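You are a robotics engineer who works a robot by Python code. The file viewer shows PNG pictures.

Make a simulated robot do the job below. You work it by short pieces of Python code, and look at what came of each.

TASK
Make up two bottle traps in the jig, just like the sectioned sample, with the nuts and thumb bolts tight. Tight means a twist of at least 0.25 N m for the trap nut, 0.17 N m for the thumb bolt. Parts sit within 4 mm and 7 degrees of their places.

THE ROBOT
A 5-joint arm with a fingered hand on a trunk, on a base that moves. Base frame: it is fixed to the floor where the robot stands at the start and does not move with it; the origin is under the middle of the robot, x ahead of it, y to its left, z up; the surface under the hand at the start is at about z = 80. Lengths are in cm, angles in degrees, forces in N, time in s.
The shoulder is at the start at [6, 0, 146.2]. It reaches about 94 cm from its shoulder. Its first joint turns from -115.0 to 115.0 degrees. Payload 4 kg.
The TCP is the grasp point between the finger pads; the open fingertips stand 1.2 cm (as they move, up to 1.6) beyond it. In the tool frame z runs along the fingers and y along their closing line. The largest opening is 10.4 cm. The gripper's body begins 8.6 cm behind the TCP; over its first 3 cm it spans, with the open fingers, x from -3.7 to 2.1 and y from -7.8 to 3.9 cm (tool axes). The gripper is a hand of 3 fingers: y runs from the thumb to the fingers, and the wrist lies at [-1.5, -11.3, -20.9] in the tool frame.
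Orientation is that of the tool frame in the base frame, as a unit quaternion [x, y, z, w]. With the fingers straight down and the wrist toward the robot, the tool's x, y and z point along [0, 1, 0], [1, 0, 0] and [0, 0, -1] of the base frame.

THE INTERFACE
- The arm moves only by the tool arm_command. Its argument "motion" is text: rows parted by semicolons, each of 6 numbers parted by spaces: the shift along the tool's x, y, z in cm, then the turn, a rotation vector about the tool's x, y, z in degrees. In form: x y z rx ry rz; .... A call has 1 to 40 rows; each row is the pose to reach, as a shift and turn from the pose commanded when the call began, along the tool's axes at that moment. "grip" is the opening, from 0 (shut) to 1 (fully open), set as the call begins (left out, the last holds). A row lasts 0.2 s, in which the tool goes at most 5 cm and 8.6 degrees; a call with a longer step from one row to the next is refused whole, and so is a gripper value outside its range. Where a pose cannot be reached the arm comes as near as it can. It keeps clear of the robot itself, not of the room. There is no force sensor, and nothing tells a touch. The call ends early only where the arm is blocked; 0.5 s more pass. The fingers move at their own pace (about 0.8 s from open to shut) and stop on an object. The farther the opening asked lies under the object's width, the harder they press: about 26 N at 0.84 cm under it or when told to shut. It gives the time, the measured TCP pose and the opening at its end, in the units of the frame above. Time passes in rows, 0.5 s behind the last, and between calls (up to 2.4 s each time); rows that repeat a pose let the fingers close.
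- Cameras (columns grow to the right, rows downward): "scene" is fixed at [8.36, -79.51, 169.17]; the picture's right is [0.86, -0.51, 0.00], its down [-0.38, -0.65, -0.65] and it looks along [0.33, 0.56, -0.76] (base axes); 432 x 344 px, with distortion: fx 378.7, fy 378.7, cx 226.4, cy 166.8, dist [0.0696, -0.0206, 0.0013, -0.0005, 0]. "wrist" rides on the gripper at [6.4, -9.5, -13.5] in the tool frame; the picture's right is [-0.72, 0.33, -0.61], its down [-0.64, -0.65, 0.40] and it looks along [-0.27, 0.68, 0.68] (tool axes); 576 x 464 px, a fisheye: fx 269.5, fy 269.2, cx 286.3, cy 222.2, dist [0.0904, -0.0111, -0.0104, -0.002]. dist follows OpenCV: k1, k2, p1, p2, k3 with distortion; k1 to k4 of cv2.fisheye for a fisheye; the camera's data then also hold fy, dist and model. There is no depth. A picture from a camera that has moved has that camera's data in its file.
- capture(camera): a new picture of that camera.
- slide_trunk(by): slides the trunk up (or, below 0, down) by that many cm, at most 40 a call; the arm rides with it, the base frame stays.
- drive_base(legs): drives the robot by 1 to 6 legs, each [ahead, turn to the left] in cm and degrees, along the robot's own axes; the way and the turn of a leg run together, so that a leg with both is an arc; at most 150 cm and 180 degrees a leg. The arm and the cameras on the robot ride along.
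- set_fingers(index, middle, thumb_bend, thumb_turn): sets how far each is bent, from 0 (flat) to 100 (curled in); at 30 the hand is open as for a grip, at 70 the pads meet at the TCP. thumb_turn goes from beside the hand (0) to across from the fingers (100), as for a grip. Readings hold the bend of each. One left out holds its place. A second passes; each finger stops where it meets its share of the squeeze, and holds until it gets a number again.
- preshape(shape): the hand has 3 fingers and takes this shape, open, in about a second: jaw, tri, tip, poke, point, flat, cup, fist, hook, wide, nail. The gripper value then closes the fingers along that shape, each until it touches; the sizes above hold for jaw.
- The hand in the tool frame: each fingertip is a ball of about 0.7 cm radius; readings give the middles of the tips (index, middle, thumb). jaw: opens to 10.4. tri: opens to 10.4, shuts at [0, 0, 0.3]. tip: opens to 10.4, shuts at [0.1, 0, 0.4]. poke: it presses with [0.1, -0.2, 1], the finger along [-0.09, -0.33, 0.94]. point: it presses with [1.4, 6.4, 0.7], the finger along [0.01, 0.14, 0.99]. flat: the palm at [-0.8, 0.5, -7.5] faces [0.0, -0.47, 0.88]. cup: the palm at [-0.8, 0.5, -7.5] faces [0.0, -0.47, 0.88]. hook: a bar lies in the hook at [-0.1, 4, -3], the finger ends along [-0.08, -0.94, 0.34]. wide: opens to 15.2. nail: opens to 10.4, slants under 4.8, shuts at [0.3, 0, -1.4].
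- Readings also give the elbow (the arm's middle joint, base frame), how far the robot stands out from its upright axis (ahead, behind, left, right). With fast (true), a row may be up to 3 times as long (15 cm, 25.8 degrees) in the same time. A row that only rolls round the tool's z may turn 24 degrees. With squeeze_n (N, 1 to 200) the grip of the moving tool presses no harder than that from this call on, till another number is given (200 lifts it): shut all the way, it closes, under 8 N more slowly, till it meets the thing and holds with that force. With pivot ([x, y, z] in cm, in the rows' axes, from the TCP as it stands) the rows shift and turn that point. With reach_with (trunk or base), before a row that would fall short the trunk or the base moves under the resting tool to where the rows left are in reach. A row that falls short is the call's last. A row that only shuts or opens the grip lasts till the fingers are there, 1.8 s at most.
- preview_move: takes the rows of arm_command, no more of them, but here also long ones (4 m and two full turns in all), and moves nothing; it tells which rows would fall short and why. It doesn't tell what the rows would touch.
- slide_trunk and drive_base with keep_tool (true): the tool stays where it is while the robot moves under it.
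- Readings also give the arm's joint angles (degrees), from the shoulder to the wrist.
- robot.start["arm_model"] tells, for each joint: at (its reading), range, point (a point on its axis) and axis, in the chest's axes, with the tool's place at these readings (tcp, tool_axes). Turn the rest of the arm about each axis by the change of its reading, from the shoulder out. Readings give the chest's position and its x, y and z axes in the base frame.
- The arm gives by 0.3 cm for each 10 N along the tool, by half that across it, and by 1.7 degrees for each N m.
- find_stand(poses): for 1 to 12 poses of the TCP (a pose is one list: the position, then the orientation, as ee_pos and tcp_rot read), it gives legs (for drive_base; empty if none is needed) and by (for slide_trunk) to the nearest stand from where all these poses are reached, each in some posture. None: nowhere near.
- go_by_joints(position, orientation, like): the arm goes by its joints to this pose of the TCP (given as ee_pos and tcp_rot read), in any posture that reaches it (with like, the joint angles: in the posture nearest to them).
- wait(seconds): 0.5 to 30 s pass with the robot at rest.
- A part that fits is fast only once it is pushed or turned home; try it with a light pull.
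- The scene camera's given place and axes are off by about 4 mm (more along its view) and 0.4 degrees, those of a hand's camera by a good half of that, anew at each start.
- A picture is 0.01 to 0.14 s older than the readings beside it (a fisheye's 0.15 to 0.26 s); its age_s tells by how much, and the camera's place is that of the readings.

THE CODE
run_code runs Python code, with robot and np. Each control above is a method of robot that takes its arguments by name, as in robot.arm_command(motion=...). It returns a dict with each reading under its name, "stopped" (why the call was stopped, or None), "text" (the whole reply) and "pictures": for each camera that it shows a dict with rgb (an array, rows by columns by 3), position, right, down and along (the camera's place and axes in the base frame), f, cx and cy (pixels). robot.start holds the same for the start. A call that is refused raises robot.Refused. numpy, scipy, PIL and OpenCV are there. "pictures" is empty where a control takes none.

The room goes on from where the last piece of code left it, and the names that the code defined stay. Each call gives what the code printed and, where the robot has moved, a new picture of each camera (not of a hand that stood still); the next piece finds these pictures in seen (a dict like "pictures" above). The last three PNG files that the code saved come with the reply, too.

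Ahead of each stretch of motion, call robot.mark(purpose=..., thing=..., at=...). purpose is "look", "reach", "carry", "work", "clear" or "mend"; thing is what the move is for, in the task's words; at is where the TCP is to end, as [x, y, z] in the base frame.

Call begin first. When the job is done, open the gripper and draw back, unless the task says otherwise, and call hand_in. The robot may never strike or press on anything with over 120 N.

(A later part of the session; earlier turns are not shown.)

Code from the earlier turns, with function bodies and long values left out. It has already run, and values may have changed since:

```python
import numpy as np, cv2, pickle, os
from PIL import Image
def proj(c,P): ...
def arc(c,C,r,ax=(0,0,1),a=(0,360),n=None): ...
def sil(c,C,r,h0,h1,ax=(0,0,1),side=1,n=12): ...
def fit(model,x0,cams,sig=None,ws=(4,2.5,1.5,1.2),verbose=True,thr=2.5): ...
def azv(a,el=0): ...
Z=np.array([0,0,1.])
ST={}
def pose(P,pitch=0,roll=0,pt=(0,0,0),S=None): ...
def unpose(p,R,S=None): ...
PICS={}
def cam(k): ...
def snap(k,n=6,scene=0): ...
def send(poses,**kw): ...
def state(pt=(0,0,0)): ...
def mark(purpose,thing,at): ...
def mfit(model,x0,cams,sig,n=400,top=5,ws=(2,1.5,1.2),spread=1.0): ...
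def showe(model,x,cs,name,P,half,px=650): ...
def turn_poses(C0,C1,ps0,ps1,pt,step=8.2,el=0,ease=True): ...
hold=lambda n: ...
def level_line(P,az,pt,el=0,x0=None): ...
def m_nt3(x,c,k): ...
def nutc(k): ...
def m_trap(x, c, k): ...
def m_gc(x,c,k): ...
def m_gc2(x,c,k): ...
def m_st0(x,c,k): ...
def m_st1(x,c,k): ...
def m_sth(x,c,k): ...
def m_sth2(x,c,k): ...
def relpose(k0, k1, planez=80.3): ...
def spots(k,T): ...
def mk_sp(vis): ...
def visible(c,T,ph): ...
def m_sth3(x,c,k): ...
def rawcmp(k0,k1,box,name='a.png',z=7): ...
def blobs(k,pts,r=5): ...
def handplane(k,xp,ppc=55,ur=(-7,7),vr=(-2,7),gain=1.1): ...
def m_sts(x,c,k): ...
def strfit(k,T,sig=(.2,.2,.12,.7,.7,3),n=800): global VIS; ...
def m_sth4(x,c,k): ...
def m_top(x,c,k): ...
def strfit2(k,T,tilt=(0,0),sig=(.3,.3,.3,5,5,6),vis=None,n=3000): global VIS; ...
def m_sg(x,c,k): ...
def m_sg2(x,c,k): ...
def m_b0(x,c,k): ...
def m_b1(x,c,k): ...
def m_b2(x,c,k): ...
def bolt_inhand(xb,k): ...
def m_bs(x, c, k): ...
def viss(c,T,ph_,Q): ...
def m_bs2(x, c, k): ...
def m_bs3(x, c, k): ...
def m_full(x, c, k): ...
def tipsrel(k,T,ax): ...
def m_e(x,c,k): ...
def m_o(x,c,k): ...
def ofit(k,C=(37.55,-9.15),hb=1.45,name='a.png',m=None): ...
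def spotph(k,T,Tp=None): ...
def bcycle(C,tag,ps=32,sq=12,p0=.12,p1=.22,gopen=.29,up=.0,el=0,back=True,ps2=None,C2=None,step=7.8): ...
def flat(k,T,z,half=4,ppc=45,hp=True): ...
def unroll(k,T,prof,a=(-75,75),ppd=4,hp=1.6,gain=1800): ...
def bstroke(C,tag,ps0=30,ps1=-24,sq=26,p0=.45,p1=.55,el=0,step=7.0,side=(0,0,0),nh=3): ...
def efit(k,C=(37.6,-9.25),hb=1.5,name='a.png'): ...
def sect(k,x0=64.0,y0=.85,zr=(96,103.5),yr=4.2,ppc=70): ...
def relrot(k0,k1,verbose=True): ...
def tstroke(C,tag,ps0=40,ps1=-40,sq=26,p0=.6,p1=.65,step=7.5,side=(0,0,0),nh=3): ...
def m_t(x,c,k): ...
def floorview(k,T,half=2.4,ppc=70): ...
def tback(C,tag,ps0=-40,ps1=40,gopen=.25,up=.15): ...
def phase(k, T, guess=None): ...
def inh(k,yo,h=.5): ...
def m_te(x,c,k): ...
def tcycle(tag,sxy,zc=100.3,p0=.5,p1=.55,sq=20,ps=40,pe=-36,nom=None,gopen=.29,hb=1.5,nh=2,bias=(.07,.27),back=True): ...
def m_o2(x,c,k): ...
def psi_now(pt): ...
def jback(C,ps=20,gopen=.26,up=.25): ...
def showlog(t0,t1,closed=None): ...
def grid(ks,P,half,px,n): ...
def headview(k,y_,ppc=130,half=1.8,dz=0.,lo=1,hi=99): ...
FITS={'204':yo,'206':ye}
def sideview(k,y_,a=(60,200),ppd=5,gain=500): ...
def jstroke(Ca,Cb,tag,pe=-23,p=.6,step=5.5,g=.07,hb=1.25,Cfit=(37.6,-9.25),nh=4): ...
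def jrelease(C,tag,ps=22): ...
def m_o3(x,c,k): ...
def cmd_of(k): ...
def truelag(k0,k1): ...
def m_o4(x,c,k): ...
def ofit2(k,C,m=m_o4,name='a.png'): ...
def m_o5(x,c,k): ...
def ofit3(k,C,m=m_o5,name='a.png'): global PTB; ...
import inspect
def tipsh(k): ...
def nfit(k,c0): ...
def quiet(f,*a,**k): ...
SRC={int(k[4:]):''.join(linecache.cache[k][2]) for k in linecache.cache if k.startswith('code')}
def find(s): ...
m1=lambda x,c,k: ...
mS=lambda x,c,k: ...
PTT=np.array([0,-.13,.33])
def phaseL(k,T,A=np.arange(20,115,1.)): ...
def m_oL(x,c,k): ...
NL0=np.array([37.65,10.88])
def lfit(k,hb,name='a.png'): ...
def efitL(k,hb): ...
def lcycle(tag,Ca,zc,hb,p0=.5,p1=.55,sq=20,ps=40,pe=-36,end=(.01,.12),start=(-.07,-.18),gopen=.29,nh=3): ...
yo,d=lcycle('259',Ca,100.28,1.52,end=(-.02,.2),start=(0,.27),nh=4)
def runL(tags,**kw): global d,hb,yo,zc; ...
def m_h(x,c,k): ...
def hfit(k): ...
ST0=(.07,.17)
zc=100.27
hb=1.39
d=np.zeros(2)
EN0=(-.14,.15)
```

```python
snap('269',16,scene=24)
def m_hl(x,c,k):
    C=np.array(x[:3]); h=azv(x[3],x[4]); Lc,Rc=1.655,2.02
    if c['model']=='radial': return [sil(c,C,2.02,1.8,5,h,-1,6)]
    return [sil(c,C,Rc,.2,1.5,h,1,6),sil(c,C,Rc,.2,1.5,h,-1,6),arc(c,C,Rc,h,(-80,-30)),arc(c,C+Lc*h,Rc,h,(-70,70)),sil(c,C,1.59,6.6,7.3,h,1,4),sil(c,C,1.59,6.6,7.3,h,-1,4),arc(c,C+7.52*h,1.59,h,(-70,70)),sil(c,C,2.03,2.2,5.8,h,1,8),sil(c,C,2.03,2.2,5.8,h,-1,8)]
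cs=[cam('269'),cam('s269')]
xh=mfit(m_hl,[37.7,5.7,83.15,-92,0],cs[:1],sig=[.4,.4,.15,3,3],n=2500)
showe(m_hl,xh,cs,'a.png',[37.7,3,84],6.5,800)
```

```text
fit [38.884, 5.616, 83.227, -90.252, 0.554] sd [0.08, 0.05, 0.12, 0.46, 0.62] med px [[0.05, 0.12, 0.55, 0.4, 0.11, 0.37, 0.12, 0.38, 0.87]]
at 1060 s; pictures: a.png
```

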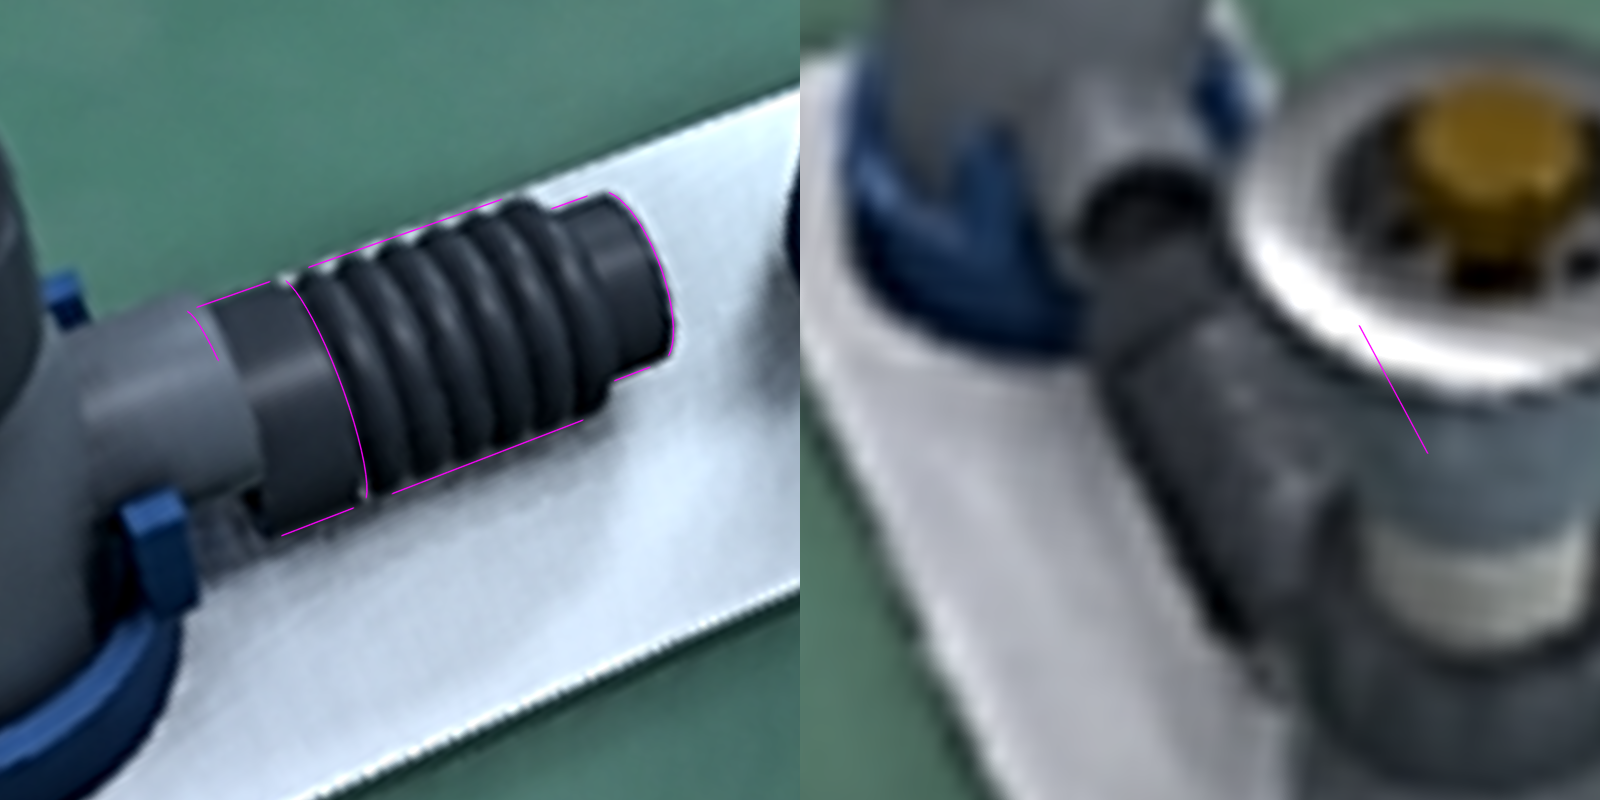

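```python
def lcycle(tag,Ca,zc,hb,p0=.45,p1=.47,sq=18,ps=40,pe=-36,end=(.01,.12),start=(-.07,-.18),gopen=.31,nh=3,unl=.25):
    Ca=np.r_[Ca[:2],zc]; Cb=np.r_[NL0+end,zc]; v0=level_line(Ca,unpose(*pose(Ca,0,0,PTT))[0]+ps,PTT)
    W=turn_poses(Ca-p0*Z,Cb-p1*Z,ps,pe,PTT,step=8.2); W[-1]=(W[-1][0]+unl*Z,W[-1][1])
    r=send([pose(Ca,*v0,PTT)]*nh+[pose(Ca-p0*.7*Z,*v0,PTT)]+W,grip=0,squeeze_n=sq)
    snap(tag+'e',4,scene=4); efitL(tag+'e',hb)
    tback(np.r_[NL0+start,zc],tag,pe,ps,gopen=gopen,up=.2)
    return lfit(tag,hb)
def hosex(k):
    z=fit(m_hl,xh,[cam(k)],sig=[.6,.3,.03,3,.3],ws=(4,3,2,1.5),verbose=False); return z
def runL(tags,**kw):
    global yo,d,zc,hb,xh
    for tag in tags:
        S0=state(PTT); Ca=S0[:2]+np.clip(d*.7,-.3,.3)+.06*azv(149)[:2]
        yo,d=lcycle(tag,Ca,zc,hb,end=EN0,start=ST0,**kw); h_=hfit(tag)[5]; hb=(hb-.016)*.6+h_*.4; zc=min(zc,99.25+max(hb-.40,.86))
        ft=ST['fingertips']; xh=hosex(tag); print('   height',round(h_,3),'hose',xh[:2].round(2),'zc',round(zc,2))
        if np.linalg.norm(yo[:2]-NL0)>.5 or np.linalg.norm(d)>.45 or PICS[tag+'e']['st']['gripper_width']<1.4 or ft[0][1]-ft[2][1]<4.3: print('STOP'); break
zc=100.25; hb=1.39; EN0=(-.18,.09); ST0=(.07,.17)
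mark('work','thumb bolt',[37.65,10.9,100.5])
runL(['270','271','272'])
Image.fromarray(grid([k for k in ['270e','271e','272e'] if k in PICS],[37.7,10.9,99.8],4.2,450,3)).save('b.png')
```

```text
t 1063.6 stop=None p [ 37.64  10.53 100.28] off [ 0.1  -0.25 -0.04] rot [-0.27 -0.14  0.07] w 1.85 bend [64.0, 100.0, 62.0, 100.0] tips [[0.08, 1.59, 0.39], [-0.95, -0.17, -5.8], [0.09, -1.78, 0.34]]
   270e axis [37.66 10.79] axis in hand [ 0.09 -0.07  0.38] ball h 0.76 phase (26, 0.82) w 1.85
t 1066.0 stop=None p [ 37.68  11.26 100.48] off [ 0.03  0.01 -0.05] rot [-0.31 -0.13  0.23] w 3.22 bend [57.0, 93.0, 58.0, 100.0] tips [[0.05, 2.41, 0.33], [-0.89, -0.26, -4.65], [-0.01, -2.48, 0.32]]
== 270 height 1.400 top [37.76 10.91 99.24] scene [37.7  10.74] head - pinch [ 0.02 -0.16] ball h 0.96
   height 1.385 hose [39.05  5.36] zc 100.23
t 1070.0 stop=None p [ 37.56  10.72 100.3 ] off [ 0.02 -0.06  0.  ] rot [-0.24 -0.47 -0.01] w 1.93 bend [63.0, 100.0, 62.0, 100.0] tips [[0.02, 1.63, 0.37], [-0.75, -0.24, -5.95], [0.21, -1.85, 0.29]]
   271e axis [37.89 11.12] axis in hand [0.29 0.17 0.49] ball h 0.77 phase (15, 0.75) w 1.93
t 1072.5 stop=None p [ 37.62  11.12 100.62] off [-0.03 -0.13  0.11] rot [-0.02 -0.45  0.25] w 3.23 bend [57.0, 93.0, 57.0, 100.0] tips [[0.04, 2.23, 0.37], [-0.9, -0.39, -4.74], [0.04, -2.49, 0.33]]
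== 271 height 1.390 top [37.86 10.94 99.25] scene [37.76 10.74] head - pinch [0.17 0.03] ball h 1.08
   height 1.393 hose [38.92  5.48] zc 100.22
t 1076.4 stop=None p [ 37.41  10.66 100.29] off [-0.13 -0.12 -0.01] rot [-0.22 -0.4   0.09] w 1.76 bend [63.0, 100.0, 61.0, 100.0] tips [[-0.03, 1.53, 0.42], [-0.91, -0.27, -5.91], [0.18, -1.76, 0.32]]
   272e axis [37.8 11.2] axis in hand [0.42 0.19 0.56] ball h 0.75 phase (5, 0.76) w 1.76
t 1078.9 stop=None p [ 37.71  11.18 100.62] off [ 0.06 -0.07  0.11] rot [-0.17 -0.29  0.06] w 3.17 bend [57.0, 93.0, 58.0, 100.0] tips [[-0.01, 2.32, 0.39], [-0.93, -0.37, -4.79], [0.0, -2.37, 0.32]]
== 272 height 1.312 top [37.69 10.89 99.22] scene [37.69 10.71] head - pinch [-0.12 -0.04] ball h 1.12
   height 1.331 hose [38.75  5.72] zc 100.2
at 1079 s; pictures: scene, wrist, a.png, b.png
```

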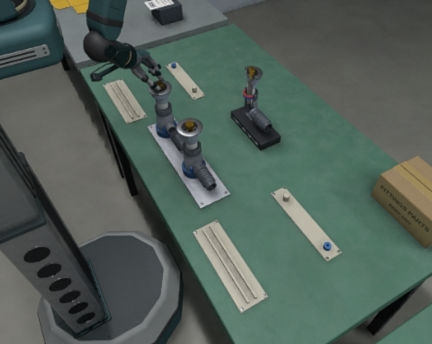

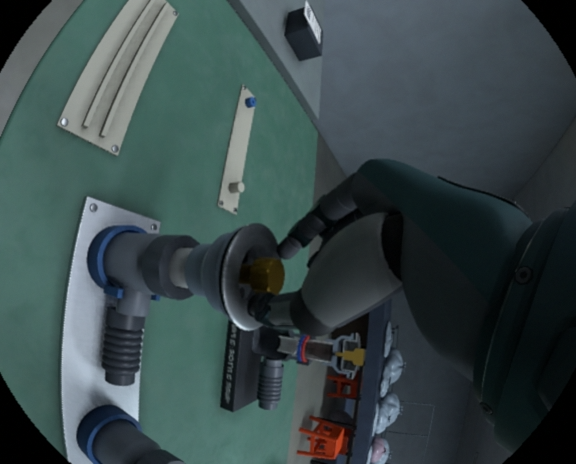

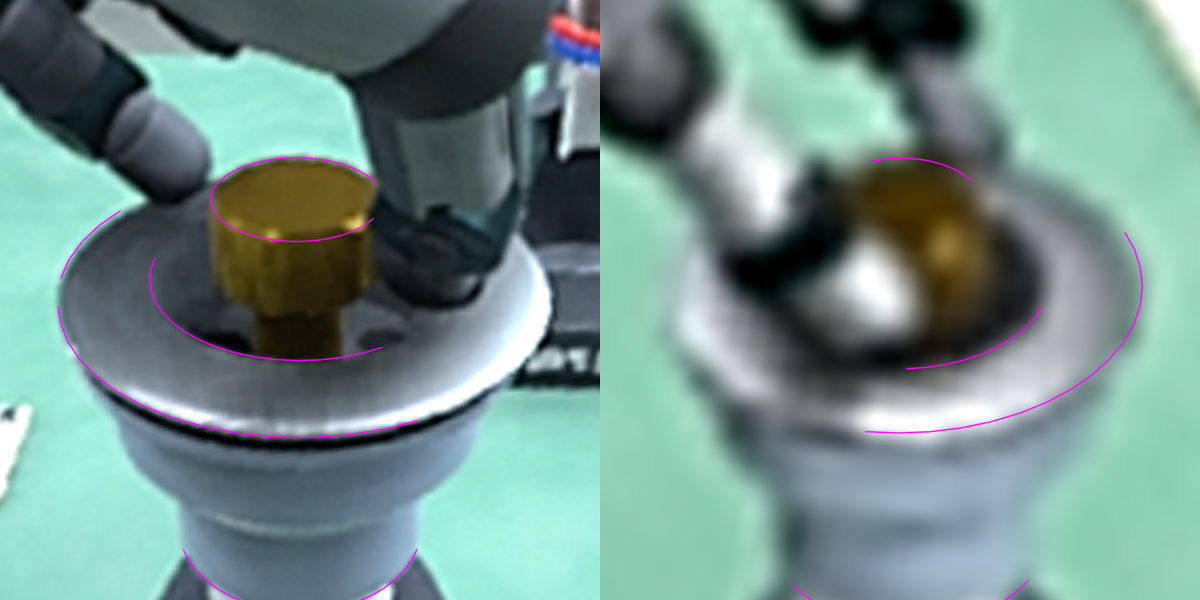

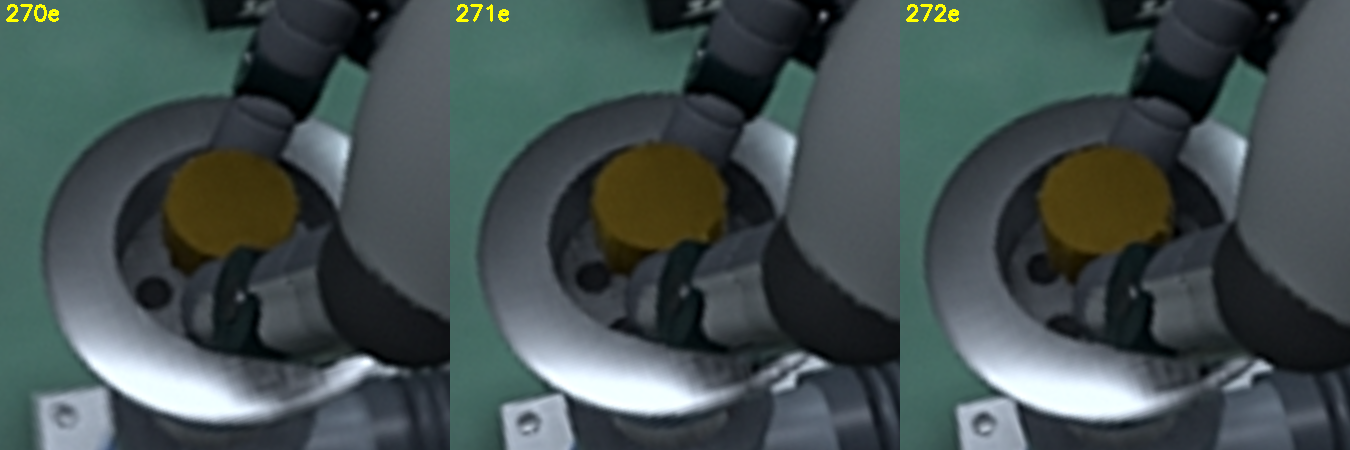

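```python
def flangeU(k,a=(20,230),ppd=4):
    c=cam(k); T=FITS[k][:3]; A,Rr=np.meshgrid(np.radians(np.arange(a[0],a[1],1/ppd)),np.arange(3.45,2.25,-1/70))
    P=np.stack([T[0]+Rr*np.cos(A),T[1]+Rr*np.sin(A),T[2]-.12*((Rr-2.21)/1.35)**2],-1); uv=proj(c,P.reshape(-1,3)).astype(np.float32).reshape(A.shape+(2,))
    g=cv2.remap(np.log(c['f32'].mean(2)+3).astype(np.float32),uv[...,0],uv[...,1],cv2.INTER_CUBIC)
    g=g-cv2.GaussianBlur(g,(0,0),sigmaX=16,sigmaY=.5); return g
ks=['259e','260e','261e','262e','263e','264e','265e','266e','267e','270e','271e','272e']
G_=[flangeU(k) for k in ks]; M_=np.median(G_,0); ims=[]
for k,g in zip(ks,G_):
    im=np.clip(128+(g-M_)*2500,0,255).astype(np.uint8); cv2.putText(im,k,(3,14),0,.5,255,2); ims.append(im)
Image.fromarray(np.vstack(ims)).save('a.png')
```

```text
at 1079 s; pictures: a.png
```

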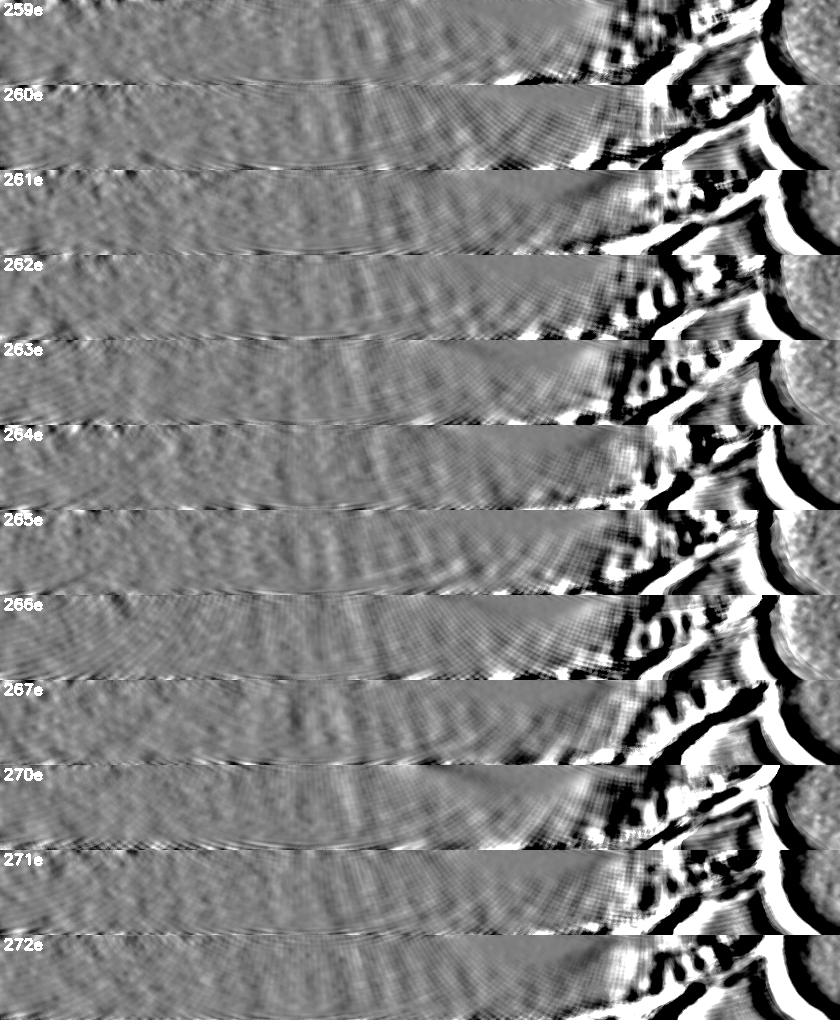

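```python
def corr(k0,k1):
    a=cv2.GaussianBlur(flangeU(k0,(20,160))-M_[:,:560]*0,(0,0),sigmaX=2,sigmaY=5)[15:-15]; b=cv2.GaussianBlur(flangeU(k1,(20,160)),(0,0),sigmaX=2,sigmaY=5)[15:-15]
    a=a/ (cv2.GaussianBlur(a*a,(0,0),20)+1e-7)**.5; b=b/(cv2.GaussianBlur(b*b,(0,0),20)+1e-7)**.5
    S=np.arange(-40,340); cc=[]
    for s in S:
        A=a[:,max(s,0):a.shape[1]+min(s,0)]; B=b[:,max(-s,0):b.shape[1]-max(s,0)]; cc.append((A*B).mean()*np.sqrt(A.shape[1]/560))
    cc=np.array(cc); pk=[i for i in range(1,len(S)-1) if cc[i]>cc[i-1] and cc[i]>cc[i+1]]; pk.sort(key=lambda i:-cc[i])
    return [(float(S[i]/4),round(float(cc[i]),2)) for i in pk[:4]]
for k0,k1 in zip(ks,ks[1:]): print(k0,k1,corr(k0,k1))
for k in ['257','258','259','260','261','262','263','264','265','266','267','268','270','271','272']:
    z=fit(m_h,np.r_[FITS[k][:2],99.27,-.3,.3,FITS[k][5]],[cam(k)],sig=[.2,.2,.03,.5,.5,.2],ws=(2,1.5,1.2,1.2),verbose=False); print(k,z[5].round(3),end='; ')
```

```text
259e 260e [(-5.25, 0.46), (9.75, 0.34), (1.75, 0.27), (17.25, 0.24)]
260e 261e [(3.5, 0.36), (10.75, 0.29), (26.25, 0.26), (-3.5, 0.21)]
261e 262e [(-4.75, 0.41), (10.75, 0.37), (3.0, 0.32), (18.0, 0.28)]
262e 263e [(4.0, 0.46), (19.5, 0.26), (10.75, 0.22), (-4.0, 0.19)]
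263e 264e [(-6.5, 0.41), (8.5, 0.29), (23.5, 0.19), (0.75, 0.19)]
264e 265e [(-2.0, 0.38), (4.75, 0.33), (12.75, 0.3), (20.0, 0.26)]
265e 266e [(8.0, 0.37), (1.25, 0.36), (-6.75, 0.35), (23.5, 0.32)]
266e 267e [(4.25, 0.31), (11.75, 0.31), (-3.25, 0.23), (26.75, 0.19)]
267e 270e [(13.25, 0.35), (6.0, 0.33), (28.5, 0.31), (-2.25, 0.29)]
270e 271e [(-4.5, 0.38), (2.75, 0.26), (10.5, 0.25), (18.0, 0.17)]
271e 272e [(2.25, 0.41), (-3.75, 0.39), (18.75, 0.28), (26.5, 0.23)]
257 1.558; 258 1.518; 259 1.534; 260 1.559; 261 1.537; 262 1.528; 263 1.476; 264 1.382; 265 1.42; 266 1.451; 267 1.418; 268 1.401; 270 1.386; 271 1.381; 272 1.298;
at 1079 s; pictures: none, as the robot has not moved
```

```python
zc=100.18; hb=1.33
runL(['273','274','275','276'],p0=.48,p1=.5)
Image.fromarray(grid([k for k in ['273e','274e','275e','276e'] if k in PICS],[37.7,10.9,99.8],4.2,420,4)).save('b.png')
```

```text
t 1082.7 stop=None p [ 37.54  10.58 100.22] off [-0.  -0.2 -0. ] rot [-0.19 -0.23  0.02] w 1.91 bend [64.0, 100.0, 62.0, 100.0] tips [[0.24, 1.54, 0.41], [-0.81, -0.28, -5.92], [0.16, -1.79, 0.29]]
   273e axis [37.61 10.75] axis in hand [0.02 0.01 0.34] ball h 0.67 phase (44, 0.81) w 1.91
t 1085.1 stop=None p [ 37.7   11.12 100.34] off [ 0.05 -0.13 -0.12] rot [-0.13 -0.3   0.28] w 3.22 bend [57.0, 93.0, 57.0, 100.0] tips [[-0.01, 2.41, 0.39], [-0.95, -0.43, -4.76], [0.09, -2.37, 0.26]]
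== 273 height 1.330 top [37.7  10.97 99.26] scene [37.64 10.78] head - pinch [-0.08  0.1 ] ball h 0.80
   height 1.355 hose [38.75  5.65] zc 100.18
t 1088.8 stop=None p [ 37.52  10.61 100.19] off [-0.02 -0.17 -0.03] rot [-0.17 -0.1  -0.09] w 1.99 bend [64.0, 100.0, 61.0, 100.0] tips [[0.13, 1.52, 0.41], [-0.9, -0.22, -5.93], [0.23, -1.8, 0.24]]
   274e axis [37.59 10.82] axis in hand [ 0.06 -0.    0.36] ball h 0.63 phase (39, 0.93) w 1.99
t 1091.4 stop=None p [ 37.62  11.22 100.58] off [-0.03 -0.03  0.12] rot [-0.14 -0.18  0.03] w 3.30 bend [57.0, 93.0, 57.0, 100.0] tips [[0.07, 2.37, 0.42], [-0.92, -0.39, -4.72], [0.06, -2.47, 0.22]]
== 274 height 1.335 top [37.65 10.89 99.22] scene [37.63 10.76] head - pinch [-0.03 -0.16] ball h 1.07
   height 1.345 hose [38.41  5.75] zc 100.18
t 1095.3 stop=None p [ 37.62  10.72 100.26] off [ 0.08 -0.06  0.04] rot [ 0.05 -0.28  0.03] w 2.11 bend [63.0, 100.0, 61.0, 100.0] tips [[0.05, 1.62, 0.31], [-0.81, -0.38, -5.89], [0.15, -1.78, 0.18]]
   275e axis [37.62 10.92] axis in hand [ 0.02 -0.06  0.34] ball h 0.71 phase (33, 0.92) w 2.11
t 1097.6 stop=None p [ 37.61  11.16 100.64] off [-0.04 -0.09  0.18] rot [-0.3  -0.1   0.27] w 3.37 bend [57.0, 93.0, 57.0, 100.0] tips [[-0.01, 2.33, 0.4], [-0.87, -0.32, -4.75], [0.07, -2.41, 0.22]]
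== 275 height 1.329 top [37.67 10.89 99.25] scene [37.64 10.72] head - pinch [-0.02 -0.07] ball h 1.11
   height 1.318 hose [38.26  5.66] zc 100.16
t 1101.8 stop=None p [ 37.56  10.66 100.11] off [ 0.02 -0.12 -0.09] rot [-0.24 -0.23  0.17] w 2.14 bend [63.0, 100.0, 61.0, 100.0] tips [[0.22, 1.65, 0.35], [-0.96, -0.21, -5.83], [0.16, -1.8, 0.16]]
   276e axis [37.81 10.94] axis in hand [0.17 0.14 0.42] ball h 0.55 phase (28, 0.85) w 2.14
t 1104.1 stop=None p [ 37.68  11.29 100.66] off [0.03 0.04 0.21] rot [-0.22 -0.24  0.29] w 3.32 bend [57.0, 93.0, 56.0, 100.0] tips [[-0.06, 2.26, 0.36], [-0.88, -0.41, -4.78], [0.04, -2.37, 0.3]]
== 276 height 1.369 top [37.72 10.87 99.27] scene [37.65 10.74] head - pinch [-0.03 -0.23] ball h 1.11
   height 1.323 hose [38.08  5.55] zc 100.16
at 1104 s; pictures: scene, wrist, a.png, b.png
```

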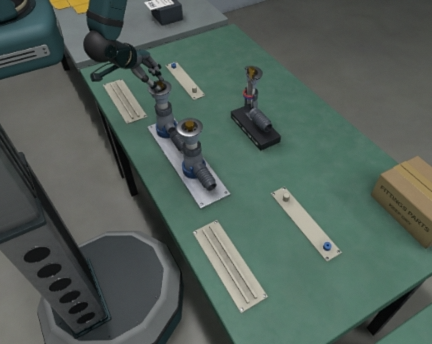

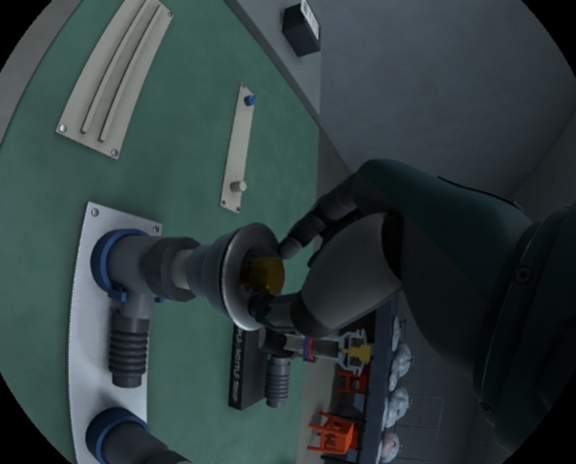

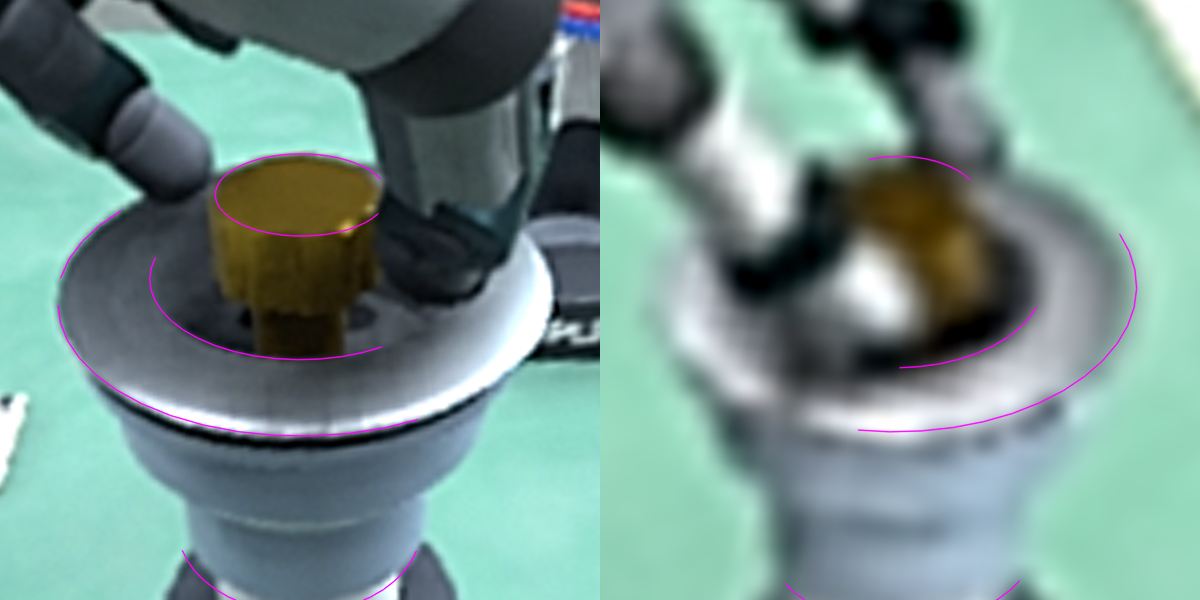

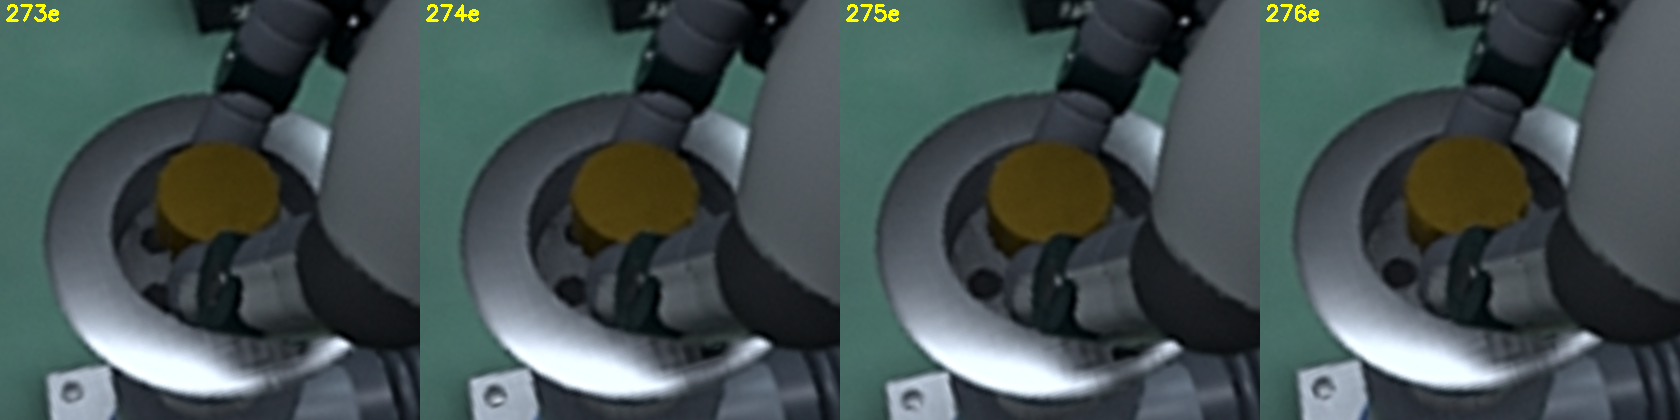

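```python
_EN=EN0; EN0=(-.08,.12)
runL(['277'],p0=.5,p1=.52,pe=-5); EN0=_EN
k='277e'; yy=quiet(mfit,m_t,np.r_[37.7,10.9,99.25,0,0,1.3,0,0,0,-.15],[cam(k)],sig=[.3,.3,.05,1,1,.1,.05,.05,.01,.01],n=1500); FITS[k]=yy
Image.fromarray(np.hstack([floorview('276e',FITS['276e']),floorview('277e',yy),floorview('276',FITS['276']),floorview('277',FITS['277'])])).save('b.png'); print(phaseL(k,yy))
```

```text
t 1107.0 stop=None p [ 37.62  10.89 100.21] off [-0.08 -0.12 -0.01] rot [-0.04 -0.43 -0.02] w 1.82 bend [64.0, 100.0, 61.0, 100.0] tips [[0.08, 1.42, 0.44], [-0.8, -0.19, -5.92], [0.05, -1.91, 0.28]]
   277e axis [37.44 11.04] axis in hand [ 0.16 -0.15  0.34] ball h 0.62 phase (24, 0.95) w 1.82
t 1108.9 stop=None p [ 37.73  11.15 100.47] off [ 0.08 -0.1   0.03] rot [-0.13 -0.42  0.21] w 3.19 bend [57.0, 93.0, 57.0, 100.0] tips [[0.0, 2.19, 0.41], [-0.94, -0.4, -4.65], [0.08, -2.37, 0.28]]
== 277 height 1.300 top [37.75 11.   99.27] scene [37.69 10.78] head - pinch [-0.07  0.08] ball h 0.91
   height 1.288 hose [38.36  5.67] zc 100.14
(24, 0.95)
at 1109 s; pictures: scene, wrist, a.png, b.png
```

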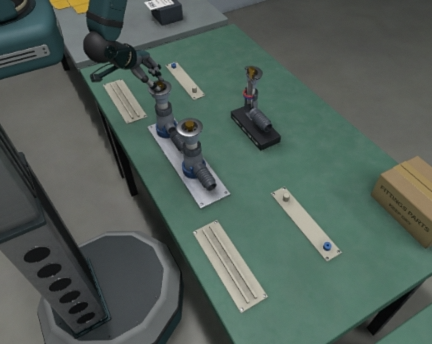

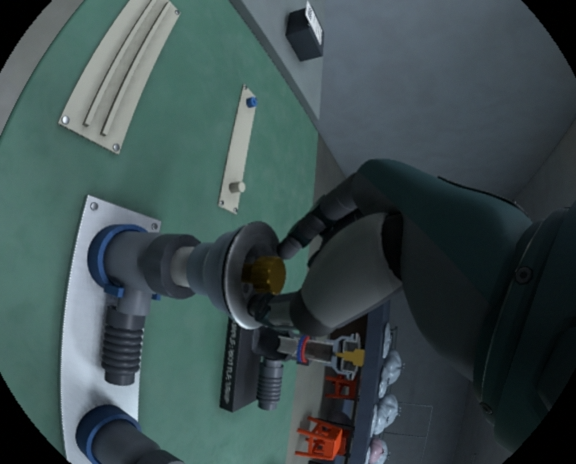

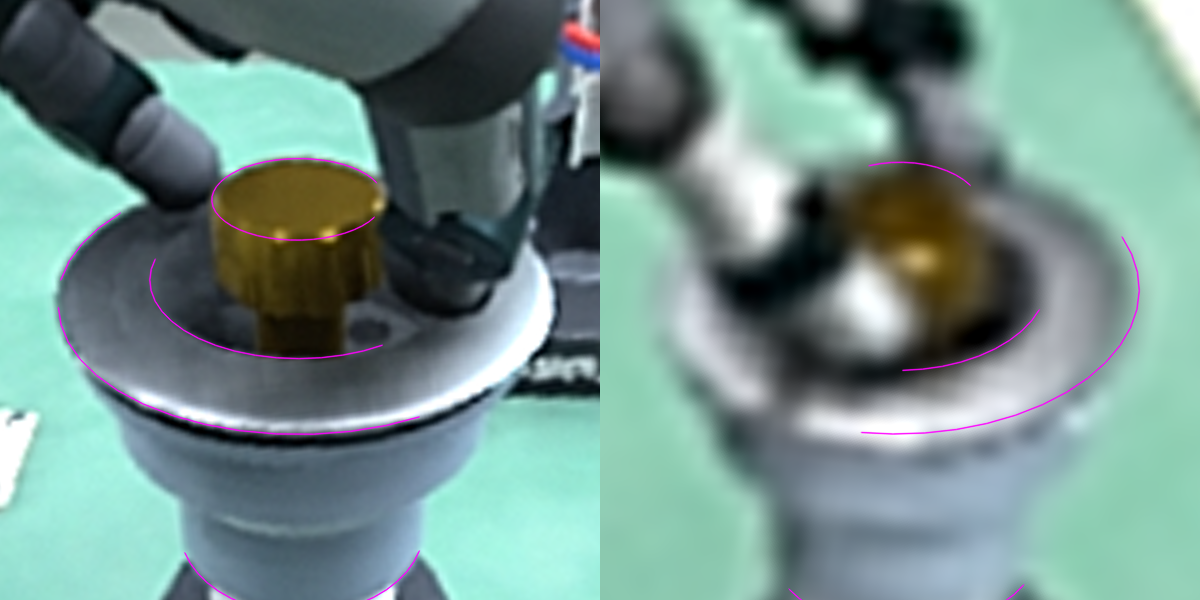

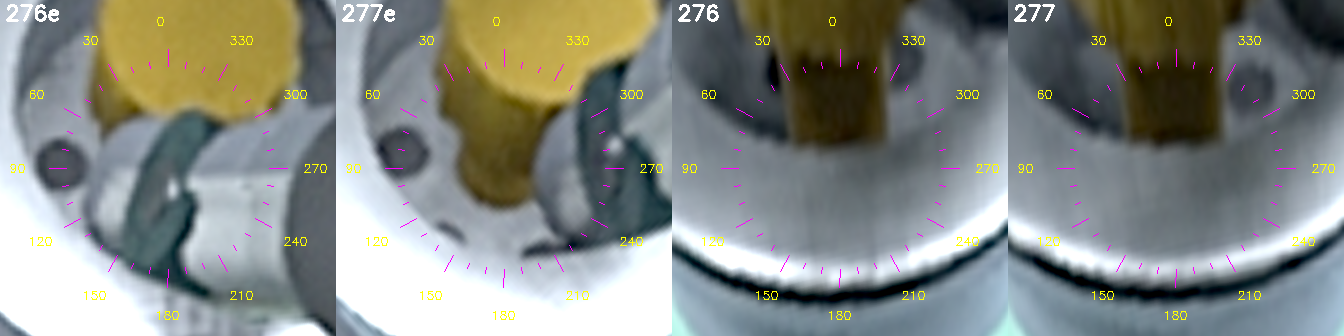

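```python
hb=1.29; zc=100.14
runL(['278','279','280'],p0=.48,p1=.5)
```

```text
t 1112.7 stop=None p [ 37.53  10.72 100.26] off [-0.01 -0.06  0.08] rot [-0.11 -0.07  0.12] w 1.85 bend [64.0, 100.0, 62.0, 100.0] tips [[0.02, 1.48, 0.38], [-0.8, -0.12, -5.88], [0.22, -1.79, 0.3]]
   278e axis [37.59 11.37] axis in hand [ 0.42 -0.16  0.55] ball h 0.72 phase (10, 0.8) w 1.85
t 1115.1 stop=None p [ 37.65  11.22 100.53] off [ 0.   -0.03  0.11] rot [-0.02 -0.37 -0.15] w 3.22 bend [57.0, 93.0, 58.0, 100.0] tips [[0.02, 2.46, 0.35], [-0.91, -0.42, -4.68], [0.11, -2.42, 0.26]]
== 278 height 1.287 top [37.68 10.91 99.25] scene [37.66 10.76] head - pinch [-0.05 -0.06] ball h 1.00
   height 1.283 hose [38.52  5.71] zc 100.13
t 1118.8 stop=None p [ 37.57  10.65 100.15] off [ 0.03 -0.13 -0.02] rot [-0.34 -0.18  0.33] w 1.91 bend [63.0, 100.0, 63.0, 100.0] tips [[0.14, 1.59, 0.42], [-0.88, -0.24, -5.89], [0.08, -1.79, 0.28]]
   279e axis [37.65 10.89] axis in hand [ 0.09 -0.    0.38] ball h 0.59 phase (1, 0.52) w 1.91
t 1121.2 stop=None p [ 37.63  11.18 100.51] off [-0.02 -0.07  0.1 ] rot [-0.25 -0.23  0.39] w 3.25 bend [57.0, 93.0, 58.0, 100.0] tips [[0.01, 2.3, 0.31], [-0.95, -0.34, -4.73], [-0.09, -2.41, 0.36]]
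== 279 height 1.354 top [37.67 11.03 99.27] scene [37.63 10.8 ] head - pinch [-0.01  0.01] ball h 0.96
   height 1.298 hose [38.91  5.52] zc 100.13
t 1125.1 stop=None p [ 37.64  10.58 100.24] off [ 0.1  -0.2   0.07] rot [-0.18 -0.24  0.03] w 1.84 bend [62.0, 100.0, 62.0, 100.0] tips [[0.0, 1.72, 0.44], [-0.8, -0.14, -5.99], [0.03, -1.82, 0.27]]
   280e axis [37.73 10.99] axis in hand [ 0.23 -0.05  0.45] ball h 0.69 phase (43, 0.84) w 1.84
t 1127.5 stop=None p [ 37.68  11.1  100.51] off [ 0.03 -0.15  0.1 ] rot [-0.5  -0.3   0.33] w 3.23 bend [57.0, 93.0, 57.0, 100.0] tips [[0.0, 2.3, 0.32], [-0.78, -0.38, -4.69], [0.03, -2.35, 0.31]]
== 280 height 1.239 top [37.73 10.84 99.29] scene [37.65 10.74] head - pinch [-0.04  0.  ] ball h 0.94
   height 1.219 hose [39.04  5.3 ] zc 100.11
at 1128 s; pictures: scene, wrist, a.png
```

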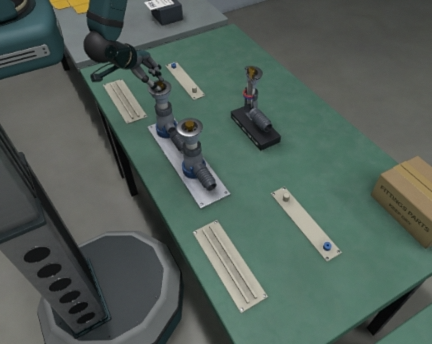

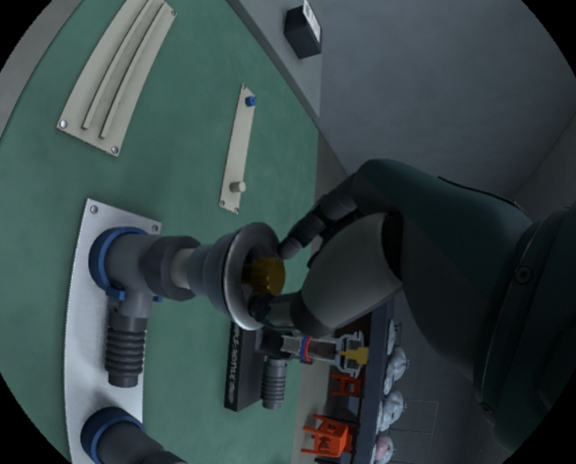

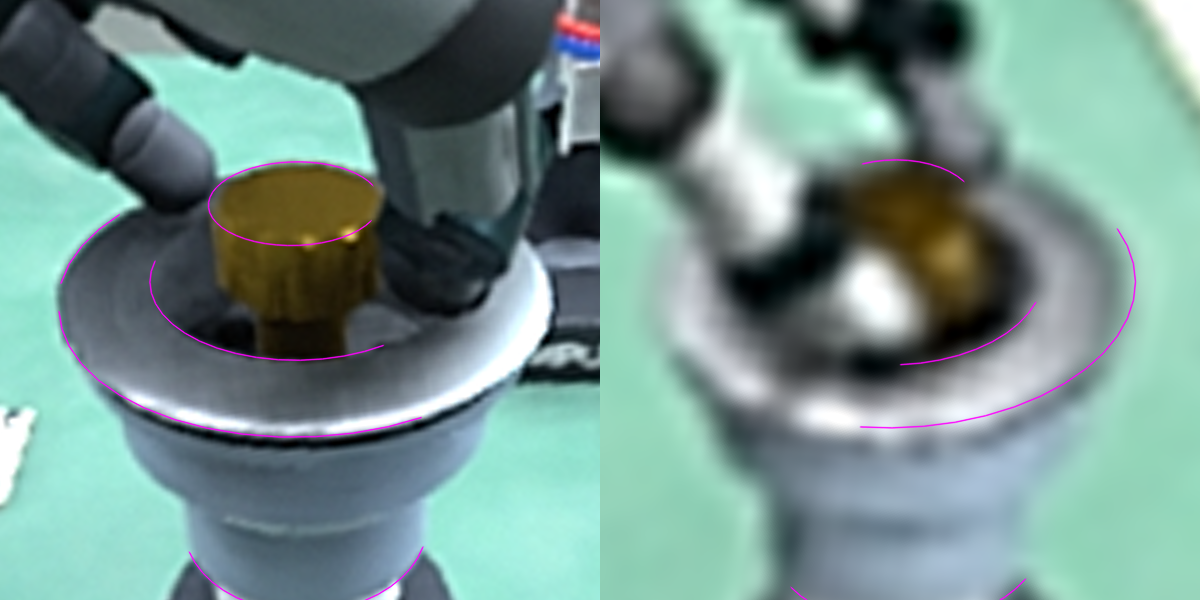

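```python
_EN=EN0; EN0=(-.02,.08)
runL(['281'],p0=.5,p1=.52,pe=-5); EN0=_EN
k='281e'; yy=quiet(mfit,m_t,np.r_[37.7,10.9,99.25,0,0,1.25,0,0,0,-.15],[cam(k)],sig=[.3,.3,.05,1,1,.1,.05,.05,.01,.01],n=1500); FITS[k]=yy
Image.fromarray(np.hstack([floorview('280e',FITS['280e']),floorview('281e',yy),floorview('280',FITS['280']),floorview('281',FITS['281'])])).save('b.png'); print(phaseL(k,yy))
```

```text
t 1130.3 stop=None p [ 37.71  10.75 100.2 ] off [-0.05 -0.22  0.03] rot [-0.14 -0.26  0.14] w 1.99 bend [64.0, 100.0, 62.0, 100.0] tips [[0.03, 1.48, 0.41], [-0.81, -0.33, -5.82], [0.03, -1.78, 0.16]]
   281e axis [37.59 10.95] axis in hand [ 0.21 -0.07  0.34] ball h 0.61 phase (47, 0.7) w 1.99
t 1132.1 stop=None p [ 37.72  11.15 100.5 ] off [ 0.07 -0.1   0.11] rot [-0.16 -0.4   0.29] w 3.37 bend [57.0, 93.0, 57.0, 100.0] tips [[0.04, 2.34, 0.42], [-0.93, -0.3, -4.8], [-0.05, -2.57, 0.3]]
== 281 height 1.214 top [37.74 11.05 99.25] scene [37.69 10.85] head - pinch [-0.06  0.1 ] ball h 0.96
   height 1.213 hose [38.68  5.44] zc 100.11
(47, 0.67)
at 1132 s; pictures: scene, wrist, a.png, b.png
```

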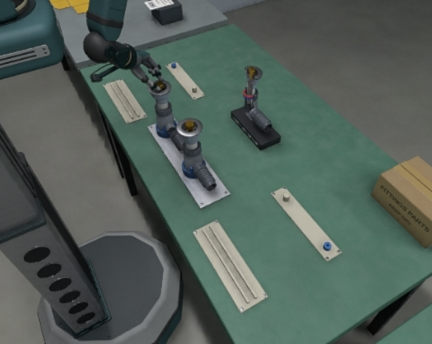

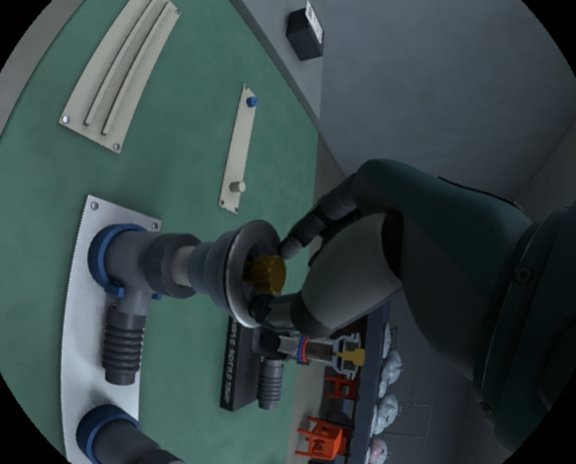

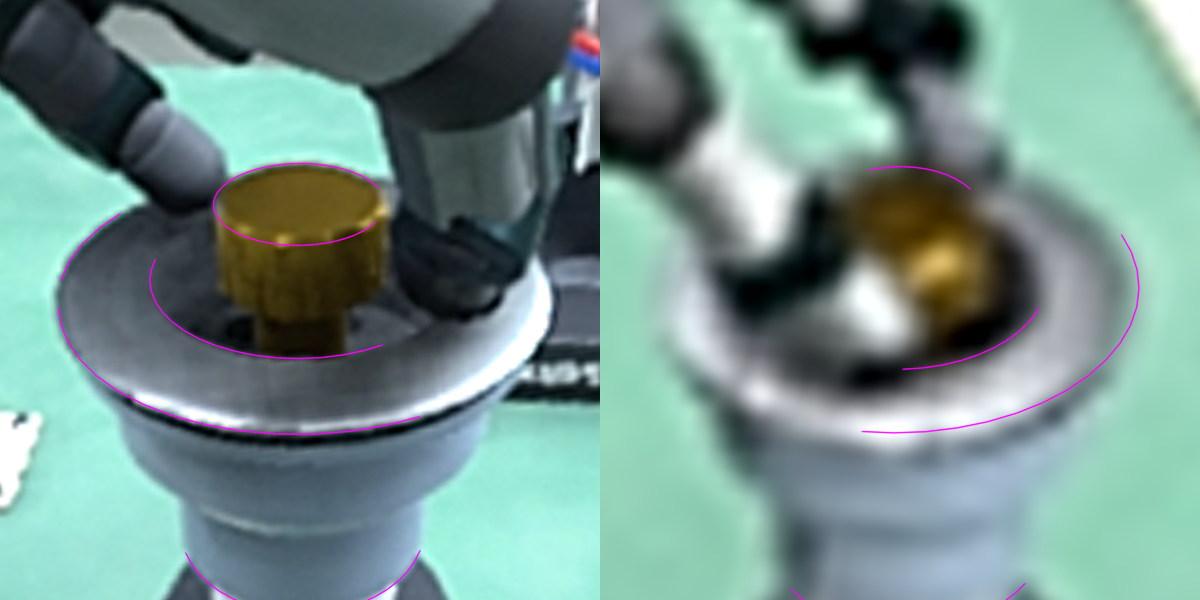

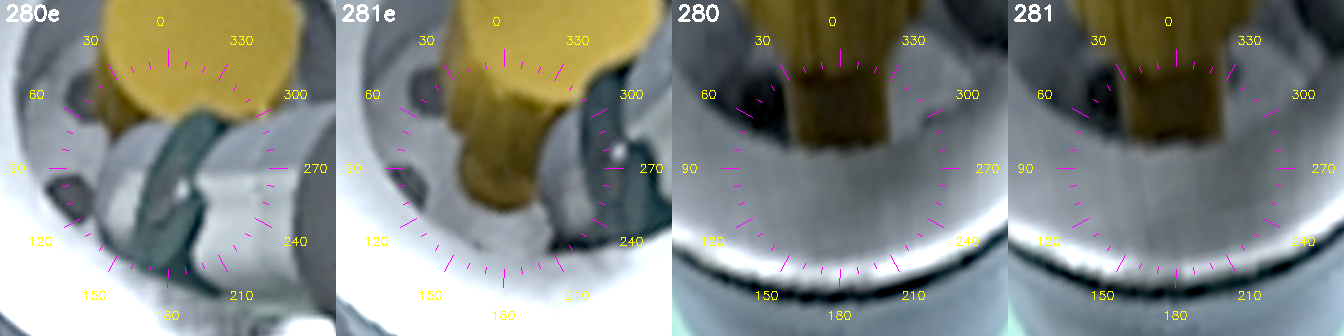

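```python
def shortL(tags,pe=-8):
    global EN0,lastph
    for tag in tags:
        _EN=EN0; EN0=(-.02,.08); t0=ST['t']; runL([tag],p0=.5,p1=.52,pe=pe); EN0=_EN
        k=tag+'e'; yy=quiet(mfit,m_t,np.r_[37.7,10.9,99.25,0,0,1.22,0,0,0,-.15],[cam(k)],sig=[.3,.3,.05,1,1,.1,.05,.05,.01,.01],n=1500); FITS[k]=yy
        p_=phaseL(k,yy)[0]; dp=(lastph-p_+6)%60-6; lastph=p_; print('   strainer turned',dp)
        ft=ST['fingertips']
        if dp>20 or np.linalg.norm(yo[:2]-NL0)>.5 or np.linalg.norm(d)>.45 or PICS[k]['st']['gripper_width']<1.4 or ft[0][1]-ft[2][1]<4.3: break
lastph=44; hb=1.21
shortL(['282','283','284'])
ks=[k for k in ['281e','282e','283e','284e'] if k in PICS]
Image.fromarray(np.hstack([floorview(k,FITS[k]) for k in ks])).save('b.png')
```

```text
t 1135.1 stop=None p [ 37.78  10.85 100.25] off [ 0.02 -0.1   0.08] rot [-0.21 -0.27  0.4 ] w 2.02 bend [64.0, 100.0, 61.0, 100.0] tips [[-0.05, 1.52, 0.31], [-0.79, -0.28, -5.92], [0.12, -1.84, 0.31]]
   282e axis [37.56 10.7 ] axis in hand [-0.14 -0.24  0.32] ball h 0.68 phase (41, 0.44) w 2.02
t 1137.2 stop=None p [ 37.67  11.14 100.42] off [ 0.02 -0.11  0.03] rot [-0.17 -0.28  0.05] w 3.37 bend [57.0, 93.0, 57.0, 100.0] tips [[0.03, 2.26, 0.36], [-0.89, -0.43, -4.64], [0.05, -2.54, 0.32]]
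== 282 height 1.203 top [37.52 10.92 99.2 ] scene [37.55 10.78] head - pinch [-0.23 -0.  ] ball h 0.94
   height 1.222 hose [38.29  5.49] zc 100.11
   strainer turned 3
t 1140.2 stop=None p [ 37.84  10.95 100.26] off [ 0.08 -0.    0.09] rot [-0.17 -0.34  0.24] w 1.86 bend [63.0, 100.0, 63.0, 100.0] tips [[0.16, 1.6, 0.36], [-0.89, -0.28, -5.79], [-0.04, -1.64, 0.33]]
   283e axis [37.72 10.82] axis in hand [-0.14 -0.14  0.32] ball h 0.70 phase (25, 0.72) w 1.86
t 1142.3 stop=None p [ 37.79  11.27 100.44] off [0.14 0.02 0.05] rot [-0.17 -0.28  0.05] w 3.19 bend [57.0, 93.0, 58.0, 100.0] tips [[0.03, 2.17, 0.41], [-0.93, -0.44, -4.74], [0.03, -2.44, 0.41]]
== 283 height 1.173 top [37.72 10.79 99.26] scene [37.63 10.72] head - pinch [-0.15 -0.27] ball h 0.90
   height 1.195 hose [38.46  5.61] zc 100.11
   strainer turned 15
t 1145.5 stop=None p [ 37.77  10.93 100.3 ] off [ 0.01 -0.02  0.13] rot [-0.   -0.22 -0.22] w 1.93 bend [63.0, 100.0, 61.0, 100.0] tips [[0.05, 1.59, 0.39], [-0.84, -0.15, -5.88], [0.17, -1.89, 0.27]]
   284e axis [37.61 10.9 ] axis in hand [-0.03 -0.16  0.33] ball h 0.71 phase (0, 0.73) w 1.93
t 1147.6 stop=None p [ 37.56  11.2  100.4 ] off [-0.09 -0.05  0.01] rot [-0.04 -0.35 -0.08] w 3.21 bend [57.0, 93.0, 58.0, 100.0] tips [[0.02, 2.27, 0.38], [-0.92, -0.32, -4.64], [-0.03, -2.42, 0.31]]
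== 284 height 1.209 top [37.64 11.   99.24] scene [37.63 10.8 ] head - pinch [-0.    0.04] ball h 0.88
   height 1.189 hose [38.55  5.8 ] zc 100.11
   strainer turned 26
at 1148 s; pictures: scene, wrist, a.png, b.png
```

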